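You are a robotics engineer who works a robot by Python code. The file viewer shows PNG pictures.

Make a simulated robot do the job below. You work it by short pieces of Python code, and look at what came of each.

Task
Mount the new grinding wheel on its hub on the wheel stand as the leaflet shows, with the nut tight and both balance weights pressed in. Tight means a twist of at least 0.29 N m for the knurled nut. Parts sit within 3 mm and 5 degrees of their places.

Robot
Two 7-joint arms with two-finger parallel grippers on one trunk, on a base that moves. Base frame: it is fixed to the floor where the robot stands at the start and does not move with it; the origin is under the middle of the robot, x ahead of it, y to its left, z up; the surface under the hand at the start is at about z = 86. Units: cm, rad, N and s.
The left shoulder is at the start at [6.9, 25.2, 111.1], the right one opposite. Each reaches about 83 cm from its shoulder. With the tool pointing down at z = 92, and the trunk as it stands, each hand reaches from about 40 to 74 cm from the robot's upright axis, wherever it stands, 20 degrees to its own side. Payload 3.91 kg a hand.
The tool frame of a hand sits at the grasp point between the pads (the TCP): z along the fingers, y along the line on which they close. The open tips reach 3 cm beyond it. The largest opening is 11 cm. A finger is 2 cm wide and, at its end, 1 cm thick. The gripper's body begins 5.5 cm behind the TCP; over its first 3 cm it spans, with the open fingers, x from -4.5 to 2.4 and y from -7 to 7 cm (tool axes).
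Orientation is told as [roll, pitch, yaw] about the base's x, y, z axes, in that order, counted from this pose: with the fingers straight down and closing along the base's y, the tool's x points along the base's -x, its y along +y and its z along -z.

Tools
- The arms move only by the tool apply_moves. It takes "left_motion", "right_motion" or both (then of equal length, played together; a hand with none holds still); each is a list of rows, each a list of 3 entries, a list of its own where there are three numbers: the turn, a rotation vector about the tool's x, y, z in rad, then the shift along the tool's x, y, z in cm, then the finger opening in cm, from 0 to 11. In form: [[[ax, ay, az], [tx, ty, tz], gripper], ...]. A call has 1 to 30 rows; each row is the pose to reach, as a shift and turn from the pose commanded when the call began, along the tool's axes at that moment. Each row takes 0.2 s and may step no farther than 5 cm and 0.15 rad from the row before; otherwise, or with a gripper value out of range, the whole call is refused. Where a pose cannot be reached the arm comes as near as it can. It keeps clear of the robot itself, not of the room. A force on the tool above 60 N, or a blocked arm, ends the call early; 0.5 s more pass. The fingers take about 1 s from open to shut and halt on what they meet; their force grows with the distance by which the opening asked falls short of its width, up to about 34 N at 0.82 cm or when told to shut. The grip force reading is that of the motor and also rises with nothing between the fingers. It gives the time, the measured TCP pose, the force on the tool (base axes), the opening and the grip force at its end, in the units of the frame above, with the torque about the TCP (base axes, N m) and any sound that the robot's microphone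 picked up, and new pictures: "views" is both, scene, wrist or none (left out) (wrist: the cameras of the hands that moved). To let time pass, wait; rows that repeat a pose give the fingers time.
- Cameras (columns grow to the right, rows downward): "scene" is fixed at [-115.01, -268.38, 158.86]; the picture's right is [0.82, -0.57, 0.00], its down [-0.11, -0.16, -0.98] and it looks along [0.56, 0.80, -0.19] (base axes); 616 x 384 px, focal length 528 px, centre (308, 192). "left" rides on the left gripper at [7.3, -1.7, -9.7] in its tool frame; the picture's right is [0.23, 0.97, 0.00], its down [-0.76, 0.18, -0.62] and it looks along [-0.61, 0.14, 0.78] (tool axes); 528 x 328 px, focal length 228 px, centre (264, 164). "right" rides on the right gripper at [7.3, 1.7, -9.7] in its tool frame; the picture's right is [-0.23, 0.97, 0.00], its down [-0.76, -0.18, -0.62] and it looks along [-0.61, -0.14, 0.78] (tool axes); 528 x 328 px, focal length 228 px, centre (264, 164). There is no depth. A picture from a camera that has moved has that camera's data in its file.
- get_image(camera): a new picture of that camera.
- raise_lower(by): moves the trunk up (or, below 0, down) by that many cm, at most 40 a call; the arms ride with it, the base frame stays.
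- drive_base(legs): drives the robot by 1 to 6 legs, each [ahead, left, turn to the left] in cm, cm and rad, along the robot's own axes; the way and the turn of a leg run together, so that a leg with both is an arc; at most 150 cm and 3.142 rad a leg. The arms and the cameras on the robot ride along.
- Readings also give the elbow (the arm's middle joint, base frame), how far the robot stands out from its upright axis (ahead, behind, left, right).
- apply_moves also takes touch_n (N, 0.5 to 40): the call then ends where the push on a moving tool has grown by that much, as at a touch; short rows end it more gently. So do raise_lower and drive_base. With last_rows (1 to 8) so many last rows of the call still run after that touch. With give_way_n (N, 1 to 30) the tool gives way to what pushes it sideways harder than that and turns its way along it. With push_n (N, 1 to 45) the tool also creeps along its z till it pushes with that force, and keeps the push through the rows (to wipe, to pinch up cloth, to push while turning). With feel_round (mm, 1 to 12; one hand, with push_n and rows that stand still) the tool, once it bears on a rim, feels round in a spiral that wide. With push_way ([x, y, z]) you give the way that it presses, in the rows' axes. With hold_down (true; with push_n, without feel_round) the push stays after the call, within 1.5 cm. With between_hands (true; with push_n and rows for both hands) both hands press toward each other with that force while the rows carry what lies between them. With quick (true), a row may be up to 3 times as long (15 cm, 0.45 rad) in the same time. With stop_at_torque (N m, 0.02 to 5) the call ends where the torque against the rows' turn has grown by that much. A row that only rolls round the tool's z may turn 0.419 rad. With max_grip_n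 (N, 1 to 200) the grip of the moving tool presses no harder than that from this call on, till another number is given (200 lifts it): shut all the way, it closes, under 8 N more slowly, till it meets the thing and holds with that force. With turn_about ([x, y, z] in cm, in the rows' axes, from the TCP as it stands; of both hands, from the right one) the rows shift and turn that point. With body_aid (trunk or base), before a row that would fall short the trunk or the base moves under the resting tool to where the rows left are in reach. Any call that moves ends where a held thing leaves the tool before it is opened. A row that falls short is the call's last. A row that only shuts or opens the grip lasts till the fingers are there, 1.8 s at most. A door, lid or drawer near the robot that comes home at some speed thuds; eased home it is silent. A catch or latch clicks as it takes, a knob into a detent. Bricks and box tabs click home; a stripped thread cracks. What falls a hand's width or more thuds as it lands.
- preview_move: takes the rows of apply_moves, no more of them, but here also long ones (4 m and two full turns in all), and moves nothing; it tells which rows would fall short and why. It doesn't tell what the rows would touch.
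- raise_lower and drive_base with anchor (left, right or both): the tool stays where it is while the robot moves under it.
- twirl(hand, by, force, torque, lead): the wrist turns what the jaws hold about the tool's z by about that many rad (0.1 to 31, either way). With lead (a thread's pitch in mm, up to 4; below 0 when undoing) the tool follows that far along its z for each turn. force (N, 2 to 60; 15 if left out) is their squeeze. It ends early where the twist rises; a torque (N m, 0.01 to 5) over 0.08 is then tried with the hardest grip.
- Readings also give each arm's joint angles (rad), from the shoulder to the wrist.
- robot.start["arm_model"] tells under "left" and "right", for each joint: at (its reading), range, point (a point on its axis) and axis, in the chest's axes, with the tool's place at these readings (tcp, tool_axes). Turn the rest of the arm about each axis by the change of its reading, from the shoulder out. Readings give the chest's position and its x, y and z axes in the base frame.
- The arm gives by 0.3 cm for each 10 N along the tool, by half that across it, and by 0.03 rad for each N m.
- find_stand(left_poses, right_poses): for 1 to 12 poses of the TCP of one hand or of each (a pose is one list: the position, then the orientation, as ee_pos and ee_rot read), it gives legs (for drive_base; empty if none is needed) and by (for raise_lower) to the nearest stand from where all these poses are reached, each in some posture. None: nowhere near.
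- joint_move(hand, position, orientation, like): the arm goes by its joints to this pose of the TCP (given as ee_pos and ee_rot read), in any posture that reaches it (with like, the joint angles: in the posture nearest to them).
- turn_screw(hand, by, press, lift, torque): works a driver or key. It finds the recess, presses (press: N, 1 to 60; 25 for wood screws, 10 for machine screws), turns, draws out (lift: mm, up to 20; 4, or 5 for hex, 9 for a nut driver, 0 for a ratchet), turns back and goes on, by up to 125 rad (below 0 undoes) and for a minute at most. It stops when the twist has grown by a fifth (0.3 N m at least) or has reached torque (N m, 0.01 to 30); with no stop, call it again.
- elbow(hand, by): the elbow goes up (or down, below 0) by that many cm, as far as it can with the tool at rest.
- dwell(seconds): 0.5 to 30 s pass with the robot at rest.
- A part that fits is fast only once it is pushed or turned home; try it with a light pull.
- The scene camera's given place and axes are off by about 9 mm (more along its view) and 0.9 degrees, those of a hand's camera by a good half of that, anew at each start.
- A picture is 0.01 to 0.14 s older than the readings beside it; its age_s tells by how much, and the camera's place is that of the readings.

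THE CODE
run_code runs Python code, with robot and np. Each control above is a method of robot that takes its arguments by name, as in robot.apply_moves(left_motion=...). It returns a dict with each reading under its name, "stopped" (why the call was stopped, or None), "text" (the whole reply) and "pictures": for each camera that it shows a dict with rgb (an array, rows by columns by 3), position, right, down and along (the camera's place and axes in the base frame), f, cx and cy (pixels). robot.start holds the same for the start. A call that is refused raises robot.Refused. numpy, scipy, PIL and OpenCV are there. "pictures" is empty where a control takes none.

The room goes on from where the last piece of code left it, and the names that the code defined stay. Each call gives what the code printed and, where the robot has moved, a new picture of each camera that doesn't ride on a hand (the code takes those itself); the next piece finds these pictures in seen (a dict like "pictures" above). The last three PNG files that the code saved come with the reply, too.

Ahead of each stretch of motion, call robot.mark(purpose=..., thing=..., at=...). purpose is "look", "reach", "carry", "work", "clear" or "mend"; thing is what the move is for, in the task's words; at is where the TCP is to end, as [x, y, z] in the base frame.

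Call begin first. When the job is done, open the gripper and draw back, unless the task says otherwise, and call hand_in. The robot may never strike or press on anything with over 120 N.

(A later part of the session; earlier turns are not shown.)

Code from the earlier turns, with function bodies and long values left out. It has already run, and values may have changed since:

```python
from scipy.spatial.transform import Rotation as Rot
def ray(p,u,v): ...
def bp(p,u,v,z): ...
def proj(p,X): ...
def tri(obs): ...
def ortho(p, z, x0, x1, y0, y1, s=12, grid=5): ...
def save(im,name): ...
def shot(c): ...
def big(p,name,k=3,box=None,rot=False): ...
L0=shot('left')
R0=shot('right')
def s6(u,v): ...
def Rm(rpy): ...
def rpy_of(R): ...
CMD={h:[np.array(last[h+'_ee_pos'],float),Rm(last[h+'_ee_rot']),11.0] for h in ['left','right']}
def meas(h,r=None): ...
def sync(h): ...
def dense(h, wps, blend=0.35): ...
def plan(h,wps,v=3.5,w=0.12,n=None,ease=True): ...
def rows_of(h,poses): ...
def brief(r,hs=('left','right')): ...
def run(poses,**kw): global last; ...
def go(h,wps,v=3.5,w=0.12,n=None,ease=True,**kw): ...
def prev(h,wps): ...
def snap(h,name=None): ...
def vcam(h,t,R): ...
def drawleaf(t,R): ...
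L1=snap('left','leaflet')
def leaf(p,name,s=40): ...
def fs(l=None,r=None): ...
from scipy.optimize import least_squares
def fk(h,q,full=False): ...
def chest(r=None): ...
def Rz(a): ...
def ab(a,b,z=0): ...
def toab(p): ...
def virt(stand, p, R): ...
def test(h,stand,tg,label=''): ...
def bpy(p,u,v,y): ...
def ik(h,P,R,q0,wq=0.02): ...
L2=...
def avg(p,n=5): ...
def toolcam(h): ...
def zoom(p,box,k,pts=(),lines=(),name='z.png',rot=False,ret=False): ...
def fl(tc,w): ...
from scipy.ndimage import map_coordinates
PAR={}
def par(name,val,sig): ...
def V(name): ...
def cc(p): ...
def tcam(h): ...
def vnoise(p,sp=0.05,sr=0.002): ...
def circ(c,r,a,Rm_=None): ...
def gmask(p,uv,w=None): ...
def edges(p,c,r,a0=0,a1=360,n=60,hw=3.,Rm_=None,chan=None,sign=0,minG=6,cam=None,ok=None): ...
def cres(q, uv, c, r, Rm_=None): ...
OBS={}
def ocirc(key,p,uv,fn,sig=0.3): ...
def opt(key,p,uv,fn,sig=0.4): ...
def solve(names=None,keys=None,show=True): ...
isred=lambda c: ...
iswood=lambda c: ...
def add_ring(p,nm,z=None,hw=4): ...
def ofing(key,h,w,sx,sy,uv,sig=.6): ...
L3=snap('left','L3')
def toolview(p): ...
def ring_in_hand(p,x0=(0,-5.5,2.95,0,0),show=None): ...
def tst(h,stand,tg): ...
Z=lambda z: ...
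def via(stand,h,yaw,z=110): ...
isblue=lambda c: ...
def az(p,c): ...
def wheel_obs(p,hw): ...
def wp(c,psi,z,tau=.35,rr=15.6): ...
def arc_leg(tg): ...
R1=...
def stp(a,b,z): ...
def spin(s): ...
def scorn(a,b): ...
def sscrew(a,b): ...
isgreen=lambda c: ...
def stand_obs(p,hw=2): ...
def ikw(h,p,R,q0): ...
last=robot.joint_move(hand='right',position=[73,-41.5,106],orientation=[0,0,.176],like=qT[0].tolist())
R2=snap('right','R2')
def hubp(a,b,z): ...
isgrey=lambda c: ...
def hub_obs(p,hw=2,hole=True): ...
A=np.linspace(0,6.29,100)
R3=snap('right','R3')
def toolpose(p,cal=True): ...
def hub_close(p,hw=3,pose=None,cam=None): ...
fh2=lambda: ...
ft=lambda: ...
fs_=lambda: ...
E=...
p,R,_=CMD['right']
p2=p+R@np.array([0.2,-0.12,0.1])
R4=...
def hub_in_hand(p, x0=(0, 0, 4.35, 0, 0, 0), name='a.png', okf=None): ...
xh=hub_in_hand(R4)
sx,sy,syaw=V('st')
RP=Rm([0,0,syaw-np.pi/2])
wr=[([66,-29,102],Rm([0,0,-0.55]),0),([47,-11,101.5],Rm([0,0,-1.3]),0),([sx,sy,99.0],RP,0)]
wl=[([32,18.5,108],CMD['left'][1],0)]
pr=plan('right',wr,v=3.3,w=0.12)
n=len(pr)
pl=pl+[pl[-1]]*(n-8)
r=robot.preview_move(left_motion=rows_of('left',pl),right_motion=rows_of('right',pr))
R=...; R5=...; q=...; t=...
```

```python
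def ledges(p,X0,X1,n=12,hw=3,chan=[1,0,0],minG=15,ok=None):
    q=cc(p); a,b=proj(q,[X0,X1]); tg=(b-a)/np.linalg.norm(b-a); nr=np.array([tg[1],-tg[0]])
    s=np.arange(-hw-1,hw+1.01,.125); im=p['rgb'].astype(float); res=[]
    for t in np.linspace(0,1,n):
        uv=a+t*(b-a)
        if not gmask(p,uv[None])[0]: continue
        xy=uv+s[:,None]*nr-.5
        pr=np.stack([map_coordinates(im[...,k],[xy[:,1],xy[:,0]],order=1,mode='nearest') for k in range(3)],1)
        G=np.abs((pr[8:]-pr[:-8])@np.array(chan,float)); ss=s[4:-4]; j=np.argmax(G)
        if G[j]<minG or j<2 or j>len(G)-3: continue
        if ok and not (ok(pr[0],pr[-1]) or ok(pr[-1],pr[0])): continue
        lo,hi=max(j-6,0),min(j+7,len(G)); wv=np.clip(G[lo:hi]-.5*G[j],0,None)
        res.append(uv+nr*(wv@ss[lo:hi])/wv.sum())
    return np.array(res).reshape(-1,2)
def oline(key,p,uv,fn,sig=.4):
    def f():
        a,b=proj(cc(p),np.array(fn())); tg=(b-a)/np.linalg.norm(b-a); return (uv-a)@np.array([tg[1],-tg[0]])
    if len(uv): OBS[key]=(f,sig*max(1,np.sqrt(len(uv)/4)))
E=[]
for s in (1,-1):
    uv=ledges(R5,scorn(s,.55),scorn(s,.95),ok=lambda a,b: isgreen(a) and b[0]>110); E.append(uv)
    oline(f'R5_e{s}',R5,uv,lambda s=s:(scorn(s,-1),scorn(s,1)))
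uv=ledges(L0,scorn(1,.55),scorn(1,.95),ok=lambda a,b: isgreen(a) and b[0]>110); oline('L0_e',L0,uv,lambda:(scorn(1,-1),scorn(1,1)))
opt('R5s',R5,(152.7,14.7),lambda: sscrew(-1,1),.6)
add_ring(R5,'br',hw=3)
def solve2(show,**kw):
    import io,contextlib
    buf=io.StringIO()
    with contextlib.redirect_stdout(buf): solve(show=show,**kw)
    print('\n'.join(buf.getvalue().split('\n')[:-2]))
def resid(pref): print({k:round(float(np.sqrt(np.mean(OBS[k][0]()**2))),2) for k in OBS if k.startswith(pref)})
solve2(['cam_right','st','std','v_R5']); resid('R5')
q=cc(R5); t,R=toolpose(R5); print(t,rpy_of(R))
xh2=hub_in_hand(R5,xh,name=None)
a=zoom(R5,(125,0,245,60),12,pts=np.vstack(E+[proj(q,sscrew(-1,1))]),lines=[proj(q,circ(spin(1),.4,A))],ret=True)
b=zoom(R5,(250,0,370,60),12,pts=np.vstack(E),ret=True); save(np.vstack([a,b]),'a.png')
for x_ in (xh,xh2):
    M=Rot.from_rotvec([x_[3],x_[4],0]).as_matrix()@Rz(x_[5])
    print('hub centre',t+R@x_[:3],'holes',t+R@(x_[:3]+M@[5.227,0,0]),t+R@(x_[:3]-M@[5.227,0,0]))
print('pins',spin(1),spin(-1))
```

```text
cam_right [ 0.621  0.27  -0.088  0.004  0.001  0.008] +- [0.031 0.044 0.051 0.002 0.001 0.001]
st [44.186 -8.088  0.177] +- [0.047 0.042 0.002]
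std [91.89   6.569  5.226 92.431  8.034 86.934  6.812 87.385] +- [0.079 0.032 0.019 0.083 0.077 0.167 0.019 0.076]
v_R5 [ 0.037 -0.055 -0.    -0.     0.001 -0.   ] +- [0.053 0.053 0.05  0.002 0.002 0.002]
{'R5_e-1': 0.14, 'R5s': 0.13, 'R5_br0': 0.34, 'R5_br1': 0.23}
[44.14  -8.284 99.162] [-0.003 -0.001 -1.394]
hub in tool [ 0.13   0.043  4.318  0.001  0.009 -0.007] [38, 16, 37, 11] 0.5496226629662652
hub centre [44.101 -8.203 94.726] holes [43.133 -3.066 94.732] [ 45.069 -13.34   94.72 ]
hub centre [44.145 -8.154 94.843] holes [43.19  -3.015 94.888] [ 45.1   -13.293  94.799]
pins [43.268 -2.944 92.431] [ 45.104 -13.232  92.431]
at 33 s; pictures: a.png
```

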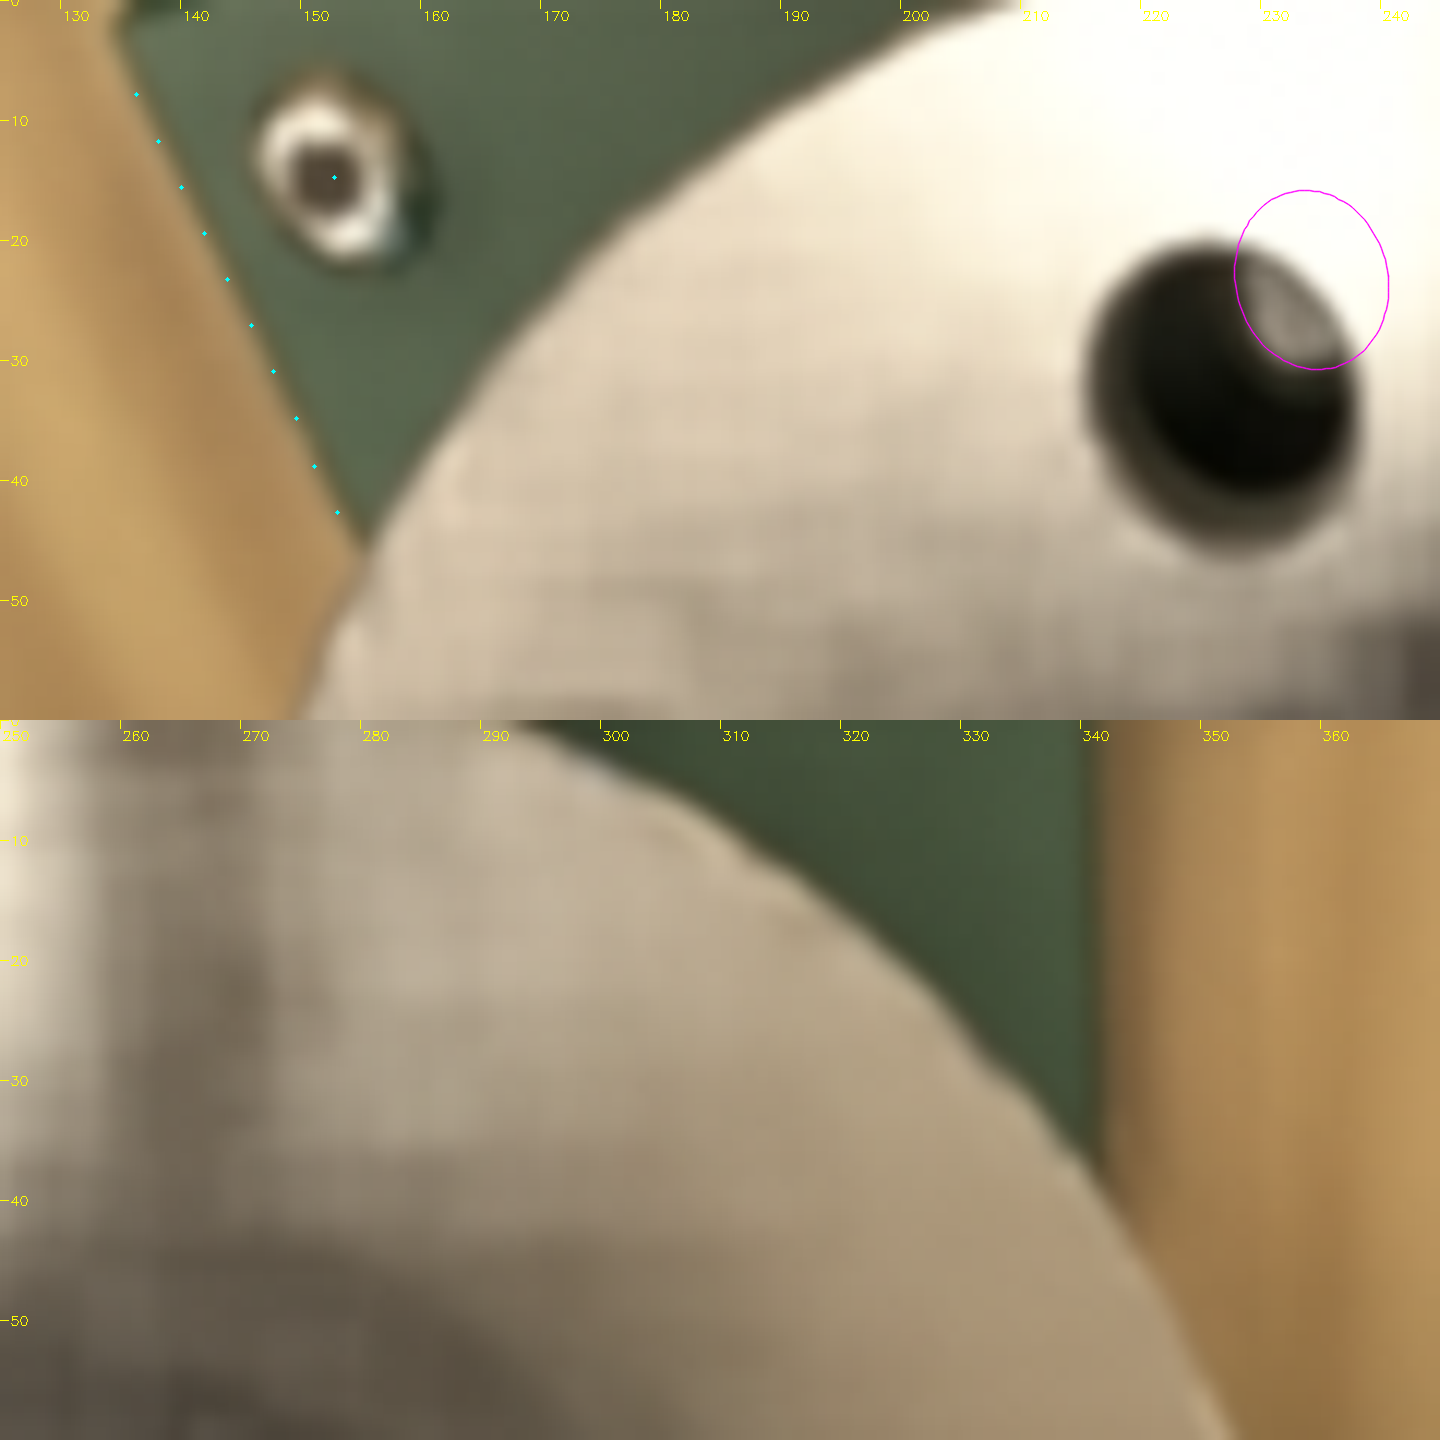

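```python
p,R,_=CMD['right']
R2_=Rz(-0.008)@R; p2=p+[0.07,0.10,0]
ps=[(p2+[0,0,-d],R2_,0) for d in (0.5,1.0,1.4,1.7,1.95,2.2,2.45,2.7,2.9,3.1,3.3)]
r=run({'right':ps},touch_n=14)
R6=snap('right','R6'); avg(R6); big(R6,'r.png',3,rot=True); t,R=toolpose(R6); print(t,rpy_of(R))
```

```text
t 35.8 stopped stopped in row 11 (right hand): the force on the tool changed by as much as was asked; the commanded pose now lies on the row's line, as far along as the tool got
  right [44.2, -8.2, 96.61] [0.004, -0.007, -1.395] F [-0.5, -5.0, -19.7] T [-0.19, -0.13, 0.14] w 7.52 33.9 q [2.234, -0.113, -1.609, 1.414, -1.41, 1.546, 0.25]
  > right joints allow a turn about the tool's z of: [2.793, -3.142]
  > stopped in row 11 (right hand): the force on the tool changed by as much as was asked; the commanded pose now lies on the row's line, as far along as the tool got
[44.134 -8.063 96.647] [ 0.003 -0.005 -1.398]
at 36 s; pictures: scene, r.png
```

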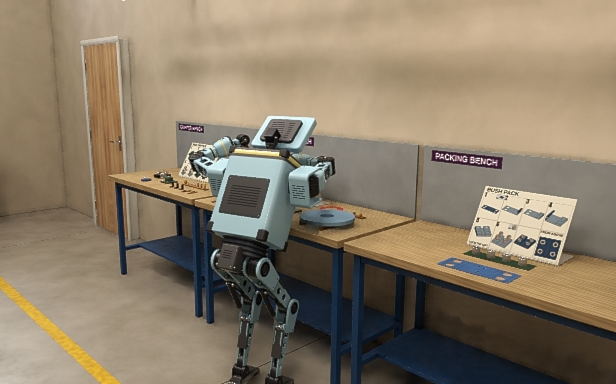

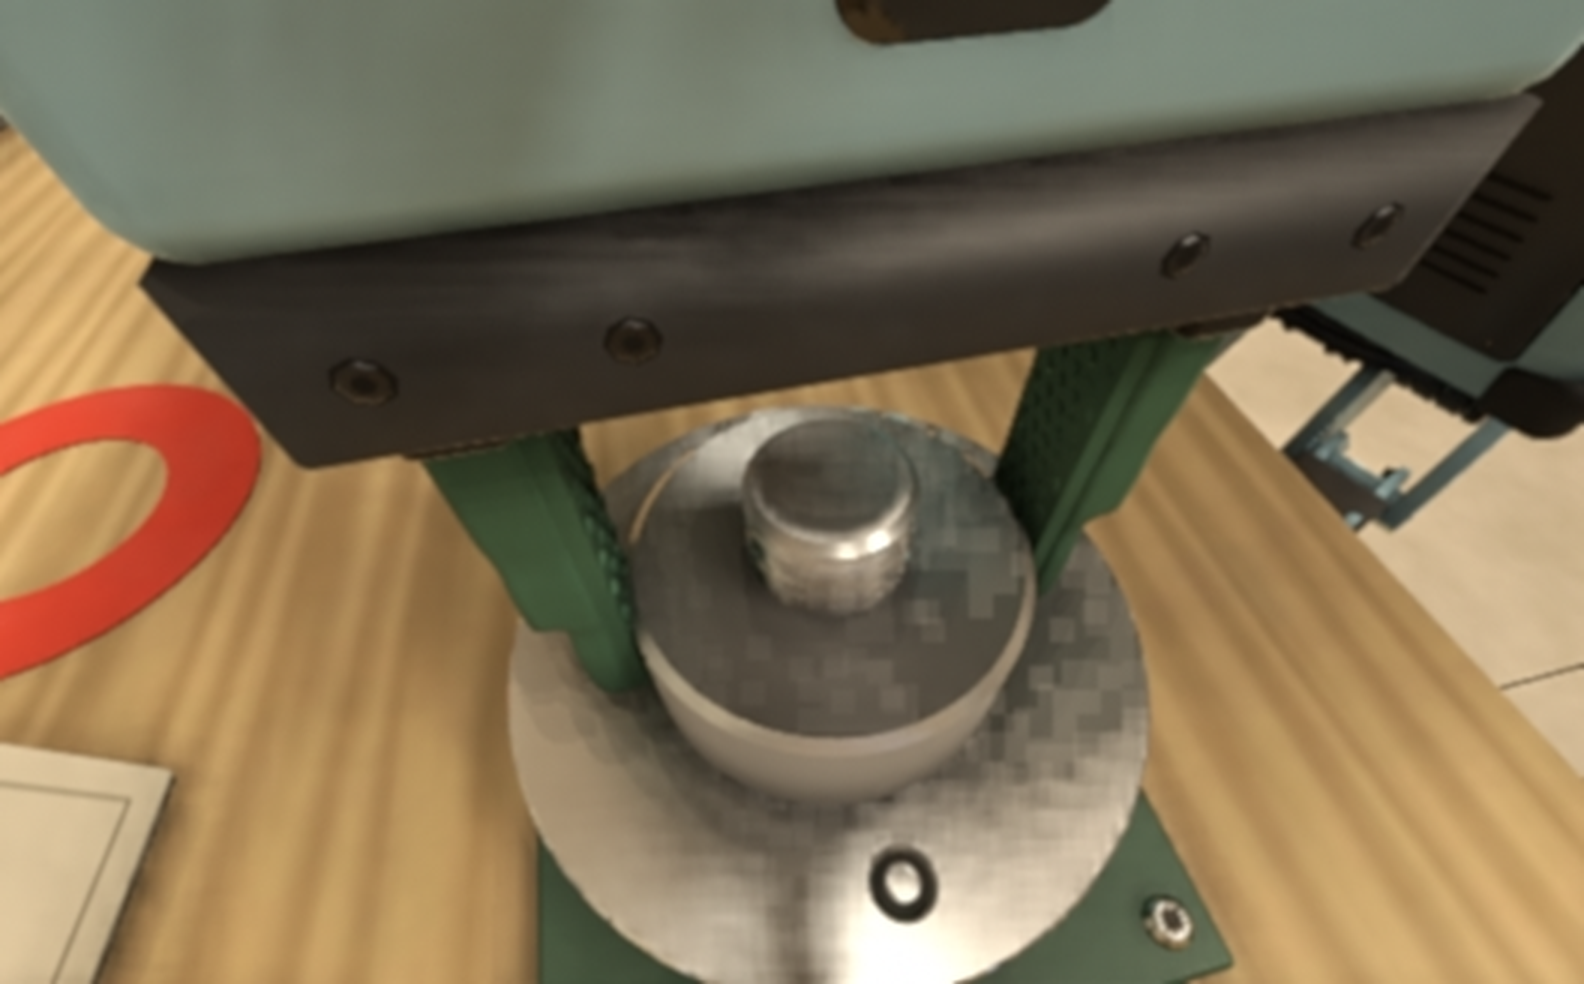

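```python
p,R,_=CMD['right']
ps=[(p+[0,-0.03,-d],R,0) for d in (0.3,0.6,0.75,0.75)]
r=run({'right':ps})
R7=snap('right','R7'); avg(R7); vnoise(R7,.07,.0025); t,R=toolpose(R7); print(t,rpy_of(R))
opt('R7s',R7,proj(cc(R7),sscrew(-1,1)),lambda: sscrew(-1,1),5)
q=cc(R7)
zoom(R7,(105,0,265,70),9,pts=[proj(q,sscrew(-1,1)),proj(q,scorn(-1,1))],lines=[proj(q,circ(spin(1),.45,A))],name='a.png')
```

```text
t 36.7 stopped None
  right [44.17, -8.22, 96.56] [0.011, -0.004, -1.395] F [-2.2, -6.5, -3.1] T [-0.2, -0.29, 0.12] w 7.52 33.6 q [2.232, -0.113, -1.613, 1.417, -1.417, 1.543, 0.253]
  > right joints allow a turn about the tool's z of: [2.793, -3.142]
[44.205 -8.091 96.476] [ 0.012 -0.001 -1.399]
at 37 s; pictures: scene, a.png
```

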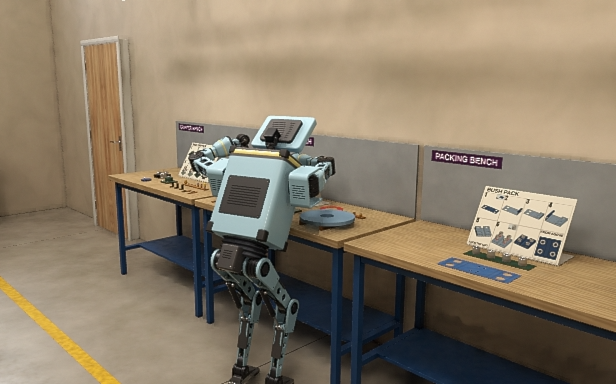

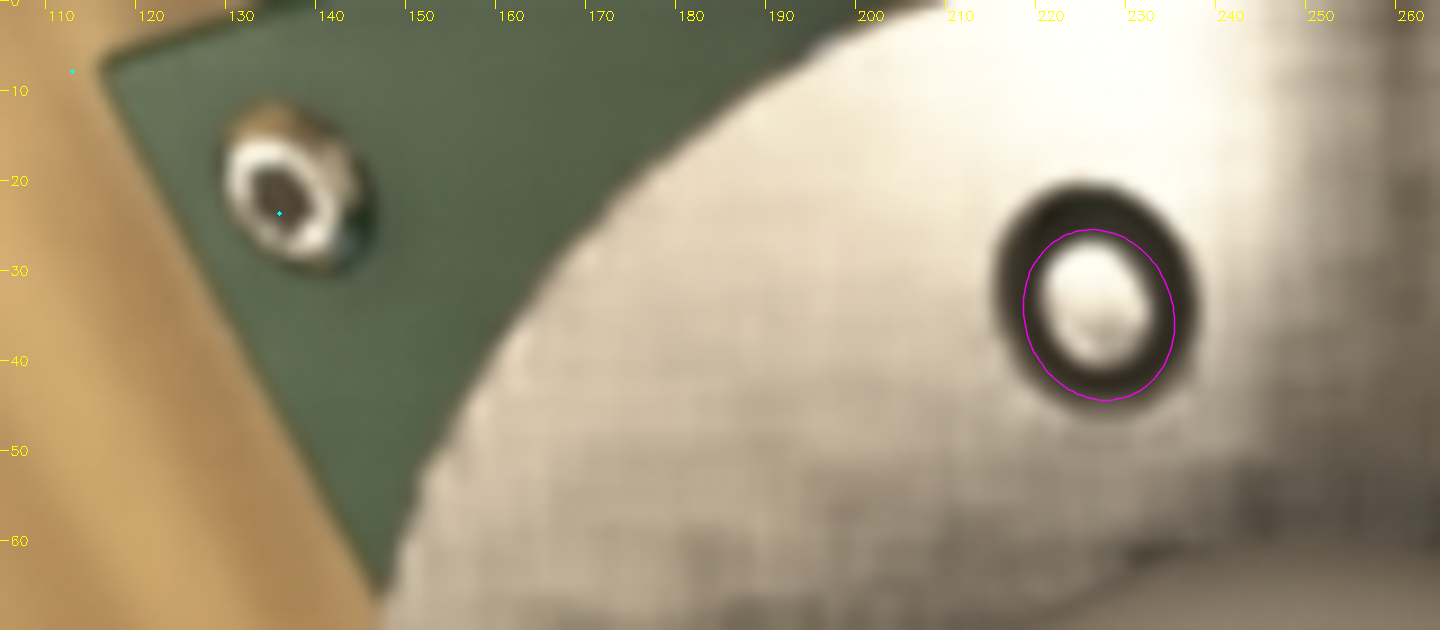

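```python
del OBS['R7s']
opt('R7s',R7,(136.2,22.3),lambda: sscrew(-1,1),.6); opt('R7c',R7,(115.6,7.8),lambda: scorn(-1,1),.6)
p,R,_=CMD['right']
robot.mark(purpose='clear',thing='hub',at=[sx,sy-1.5,104.5])
ps=[(p,R,8.3),(p+[0,0,.3],R,9.6),(p+[0,0,1.5],R,10.5),(p+[0,0,4],R,11),(p+[0,-.3,6.8],R,11),(p+[0,-.6,8.5],R,11),(p+[0,-.8,9.0],R,11)]
r=run({'right':ps})
R8=snap('right','R8'); avg(R8); vnoise(R8,.07,.0025); big(R8,'r.png',3,rot=True)
par('hs',[44.19,-8.09],.3)
DZ=6.0
def hs_obs(p,hw=3,flange=True,stud=True):
    a0=az(p,V('hs')); E=[]
    if flange:
        fn=lambda: ([*V('hs'),V('hubd')[1]+DZ],V('hubd')[0])
        uv=edges(p,*fn(),n=90,hw=hw,minG=12,ok=lambda a,b: a[0]<1.45*a[2] and a[0]>=a[1]*.99 and (b[0]>1.6*b[2] or b[1]>b[0]*1.05))
        ocirc(p['name']+'_hsf',p,uv,fn); E.append(uv)
    ft=lambda: ([*V('hs'),V('boss')[1]+DZ],V('boss')[0])
    u3=edges(p,*ft(),a0-80,a0+80,n=40,hw=hw,chan=[1,1,1],sign=1,minG=10); ocirc(p['name']+'_hsb',p,u3,ft); E.append(u3)
    if stud:
        fs_=lambda: ([*V('hs'),V('boss')[4]+DZ],V('boss')[3])
        u4=edges(p,*fs_(),a0-50,a0+50,n=12,hw=hw,chan=[1,1,1],sign=1,minG=20); ocirc(p['name']+'_hss',p,u4,fs_,.6); E.append(u4)
    return np.vstack(E)
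def hs_lines(p):
    q=cc(p); return [proj(q,circ([*V('hs'),z+DZ],r_,A)) for z,r_ in ((V('hubd')[1],V('hubd')[0]),(V('boss')[1],V('boss')[0]),(V('boss')[1]-.2,3.78),(V('boss')[4],V('boss')[3]))]
E=hs_obs(R8); q=cc(R8)
zoom(R8,(150,0,350,150),8,pts=np.vstack([E]+[proj(q,sscrew(a,b)) for a in (1,-1) for b in (1,-1)]+[proj(q,spin(s)) for s in (1,-1)]),lines=hs_lines(R8),name='a.png')
```

```text
t 40.2 stopped None
  right [44.09, -8.9, 104.55] [0.004, -0.002, -1.401] F [-0.5, 0.7, -0.3] T [-0.01, 0.03, 0.0] w 10.94 0.1 q [2.347, -0.101, -1.501, 1.381, -1.318, 1.663, 0.237]
  > right joints allow a turn about the tool's z of: [2.967, -3.142]
at 40 s; pictures: scene, r.png, a.png
```

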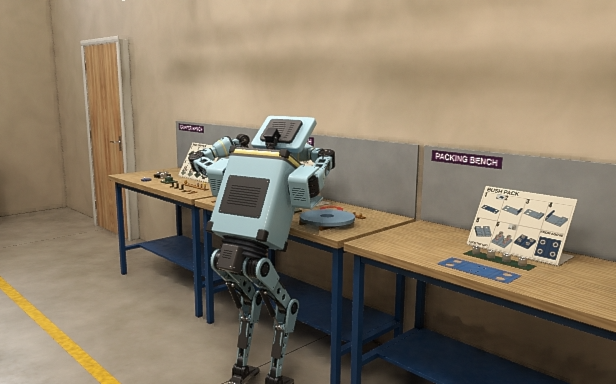

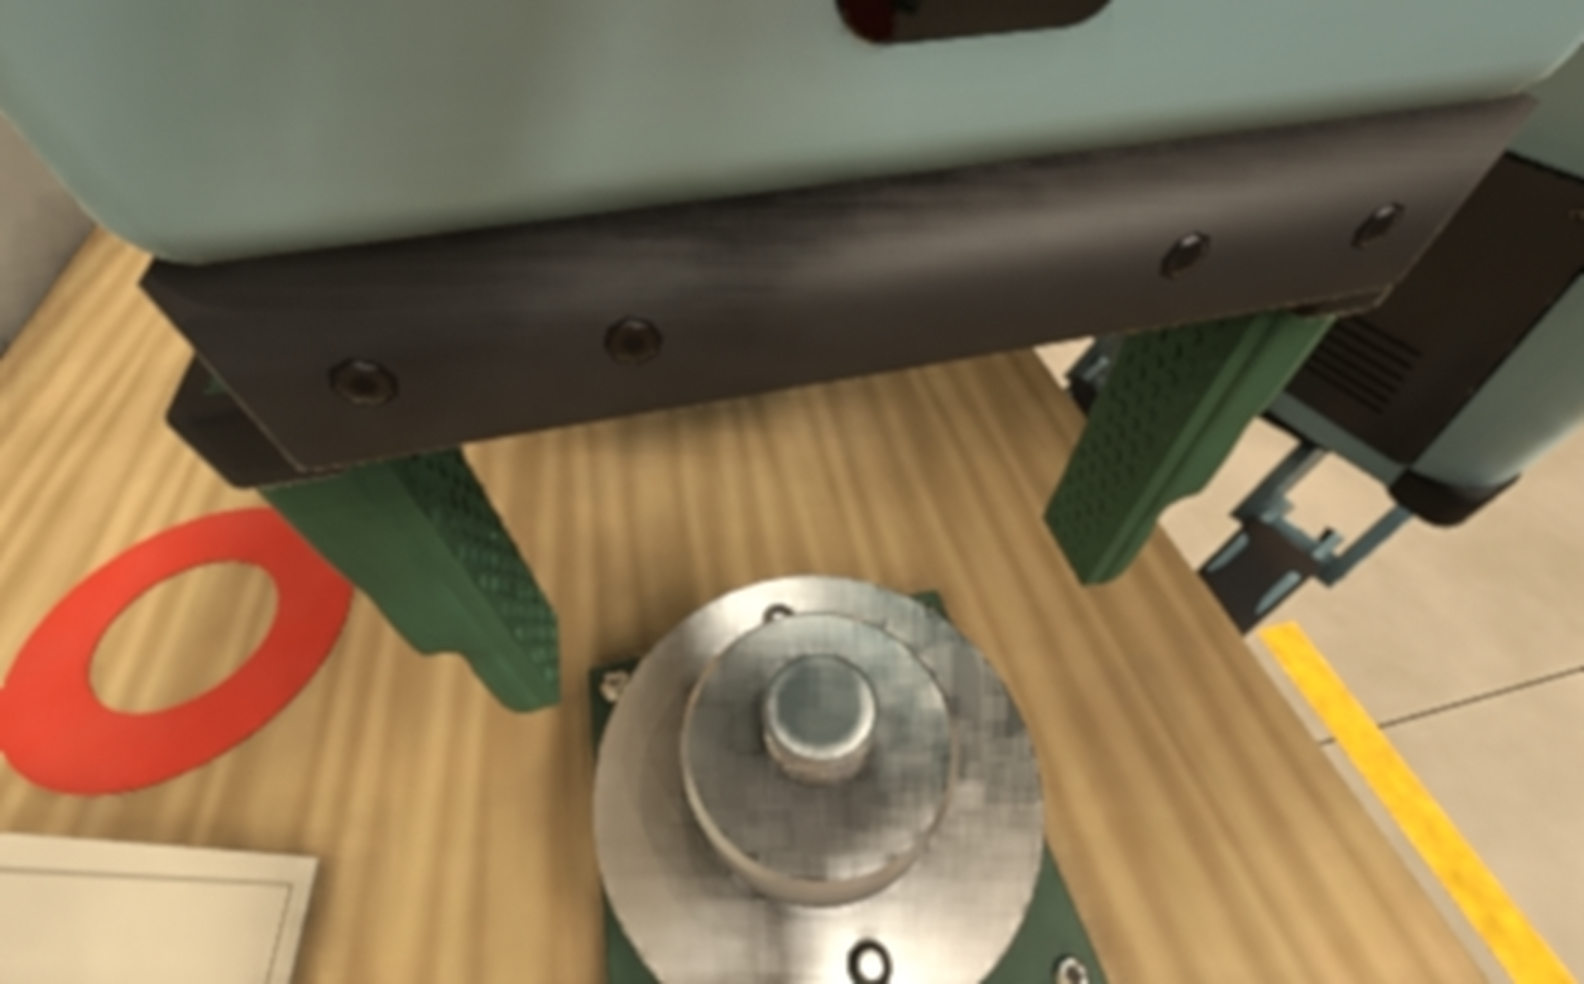

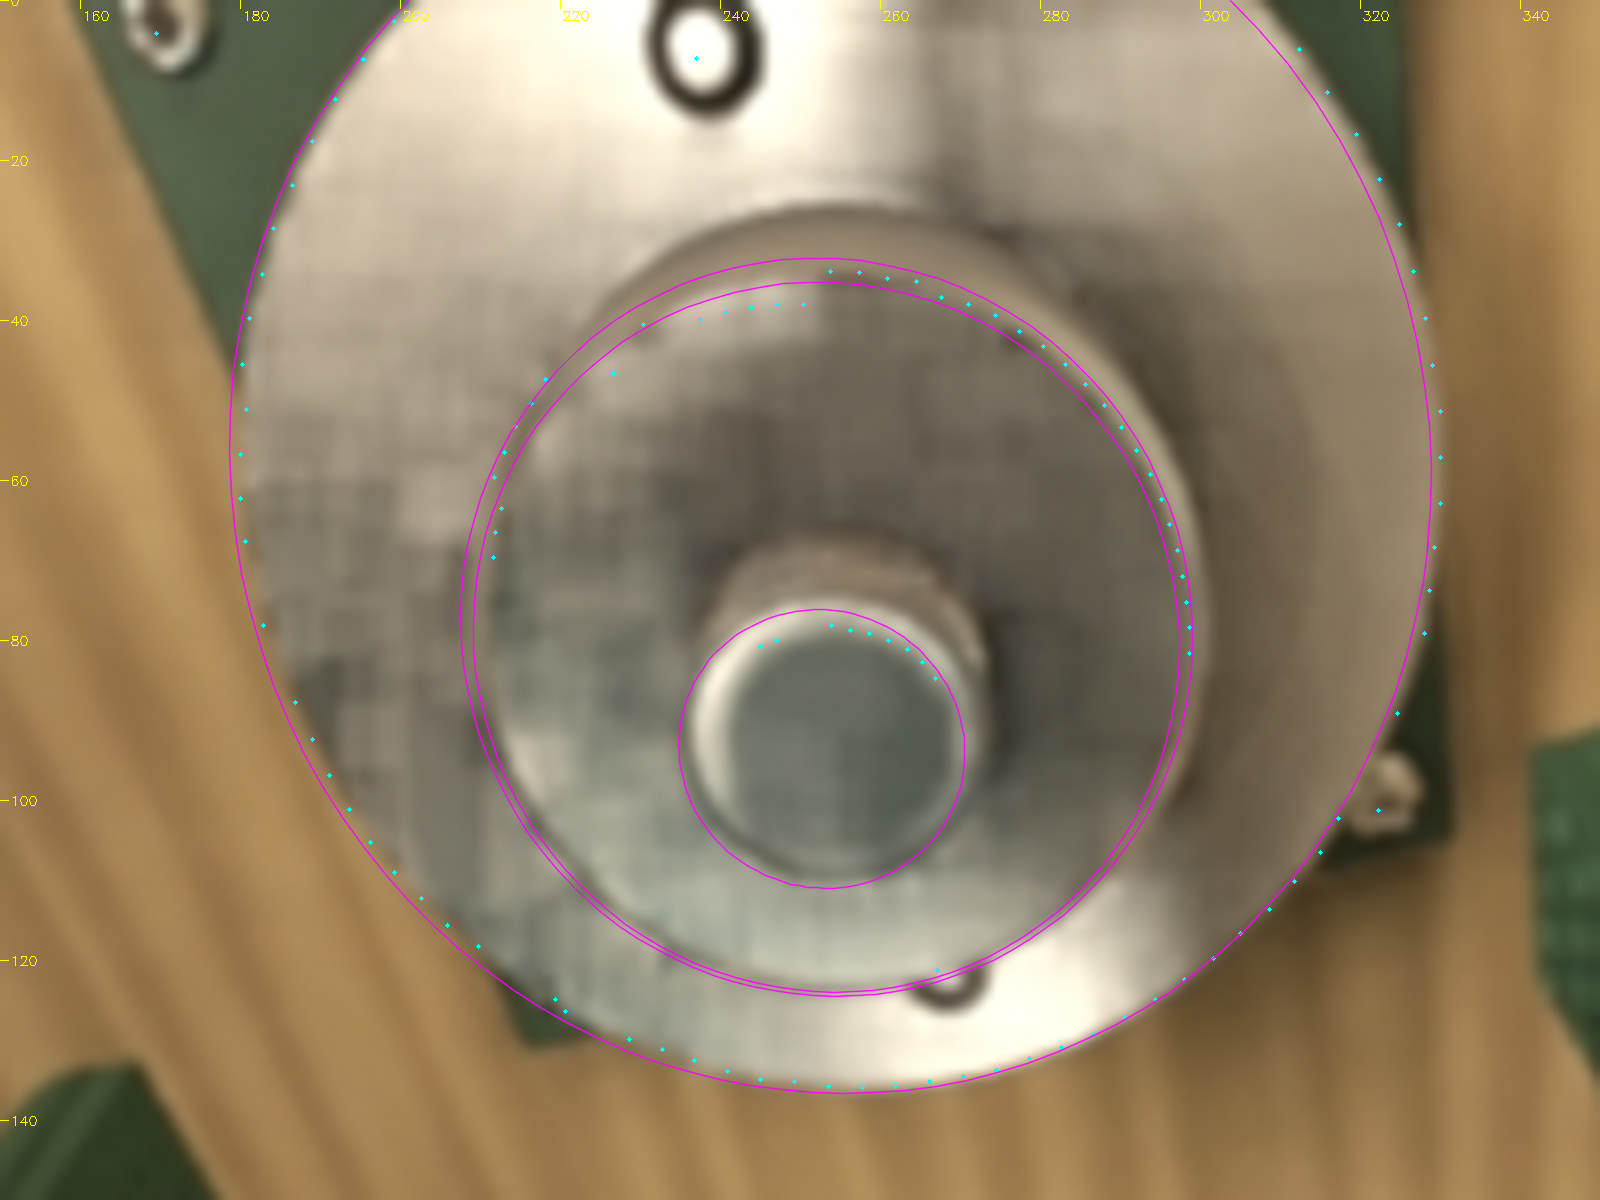

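```python
del OBS['R8_hsb'],OBS['R8_hss']
opt('R8s1',R8,(170.2,3.0),lambda: sscrew(-1,1),.6); opt('R8c1',R8,(215.5,131.3),lambda: scorn(-1,-1),.6); opt('R8c2',R8,(331.7,104.8),lambda: scorn(1,-1),.6)
add_ring(R8,'br',hw=3)
solve2(['cam_right','st','hs','v_R8','v_R7','wh','whd']); resid('R8')
tc=tcam('left')
def bpx(q,u,v,x):
    d=ray(q,u,v); return q['position']+d*(x-q['position'][0])/d[0]
print('finger profile',[bpx(tc,u,v,1).round(2) for u,v in [(236,113),(221,111),(215,119),(211,135),(201.5,135),(193,158),(177,198)]])
psi=1.745
WL,WR=wp(V('wh'),psi,97.5,rr=17.0)
RL=Rm([0,0,1.772]); c=np.array([*V('hs'),0])
pL=c-RL@np.array([0.0,-5.42,0]); pL[2]=100.2
wl=[(np.array([36.5,-1,104.5]),RL,0),(pL+[0,0.3,1.8],RL,0),(pL,RL,0)]
wr=[([48,-30,105.5],Rm([0,.12,-1.4]),11),(WR[0]+[0,2,4],WR[1],11),(WR[0],WR[1],11)]
pr=plan('right',wr,v=4.0,n=17); pl=plan('left',wl,n=14); pl=[tuple(CMD['left'])]*3+pl
r=robot.preview_move(left_motion=rows_of('left',pl),right_motion=rows_of('right',pr)); print(r['text'])
if 'every row' in r['text']:
    robot.mark(purpose='carry',thing='blotter (first)',at=[pL[0],pL[1],98.8])
    run({'left':pl,'right':pr})
    L9=snap('left','L9'); avg(L9); vnoise(L9,.07,.0025); big(L9,'l.png',3,rot=True)
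    R9=snap('right','R9'); avg(R9); vnoise(R9,.07,.0025); big(R9,'r.png',3,rot=True)
    zoom(L9,(60,0,300,200),7,lines=hs_lines(L9),name='a.png')
```

```text
cam_right [ 0.624  0.274 -0.089  0.003  0.001  0.008] +- [0.03  0.042 0.049 0.002 0.001 0.001]
wh [ 49.721 -44.693] +- [0.05  0.044]
whd [15.013  3.794 90.36  88.456] +- [0.022 0.014 0.055 0.071]
st [44.209 -8.07   0.177] +- [0.039 0.038 0.002]
v_R7 [-0.02  -0.024  0.021 -0.001  0.001  0.   ] +- [0.056 0.052 0.067 0.002 0.002 0.002]
v_R8 [-0.023 -0.029  0.042 -0.001  0.    -0.001] +- [0.05  0.051 0.04  0.002 0.001 0.002]
hs [44.291 -8.105] +- [0.044 0.048]
{'R8_hsf': 0.24, 'R8s1': 0.24, 'R8c1': 0.25, 'R8c2': 0.31, 'R8_br0': 0.2, 'R8_br1': 0.24}
finger profile [array([ 1.  , -1.7 ,  2.99]), array([ 1.  , -2.56,  2.87]), array([ 1.  , -2.73,  1.81]), array([ 1.  , -2.66,  0.18]), array([ 1.  , -3.08,  0.04]), array([ 1.  , -3.05, -1.78]), array([ 1.  , -3.06, -4.02])]
every row is in reach
t 44.8 stopped None
  left [39.24, -9.19, 100.23] [0.0, -0.002, 1.776] F [-1.3, -0.9, 0.2] T [0.03, 0.02, -0.01] w 3.27 4.4 q [2.293, 0.675, -1.524, 2.173, -1.328, 1.625, -0.333]
  right [52.29, -61.32, 97.12] [-0.002, 0.355, -1.405] F [0.4, 0.4, -0.3] T [0.0, 0.0, -0.02] w 10.94 0.0 q [2.114, 1.981, -1.426, 2.456, -1.19, 1.438, -0.778]
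  > left joints allow a turn about the tool's z of: [2.618, -3.491]
  > right joints allow a turn about the tool's z of: [3.84, -2.269]
at 45 s; pictures: scene, l.png, r.png, a.png
```

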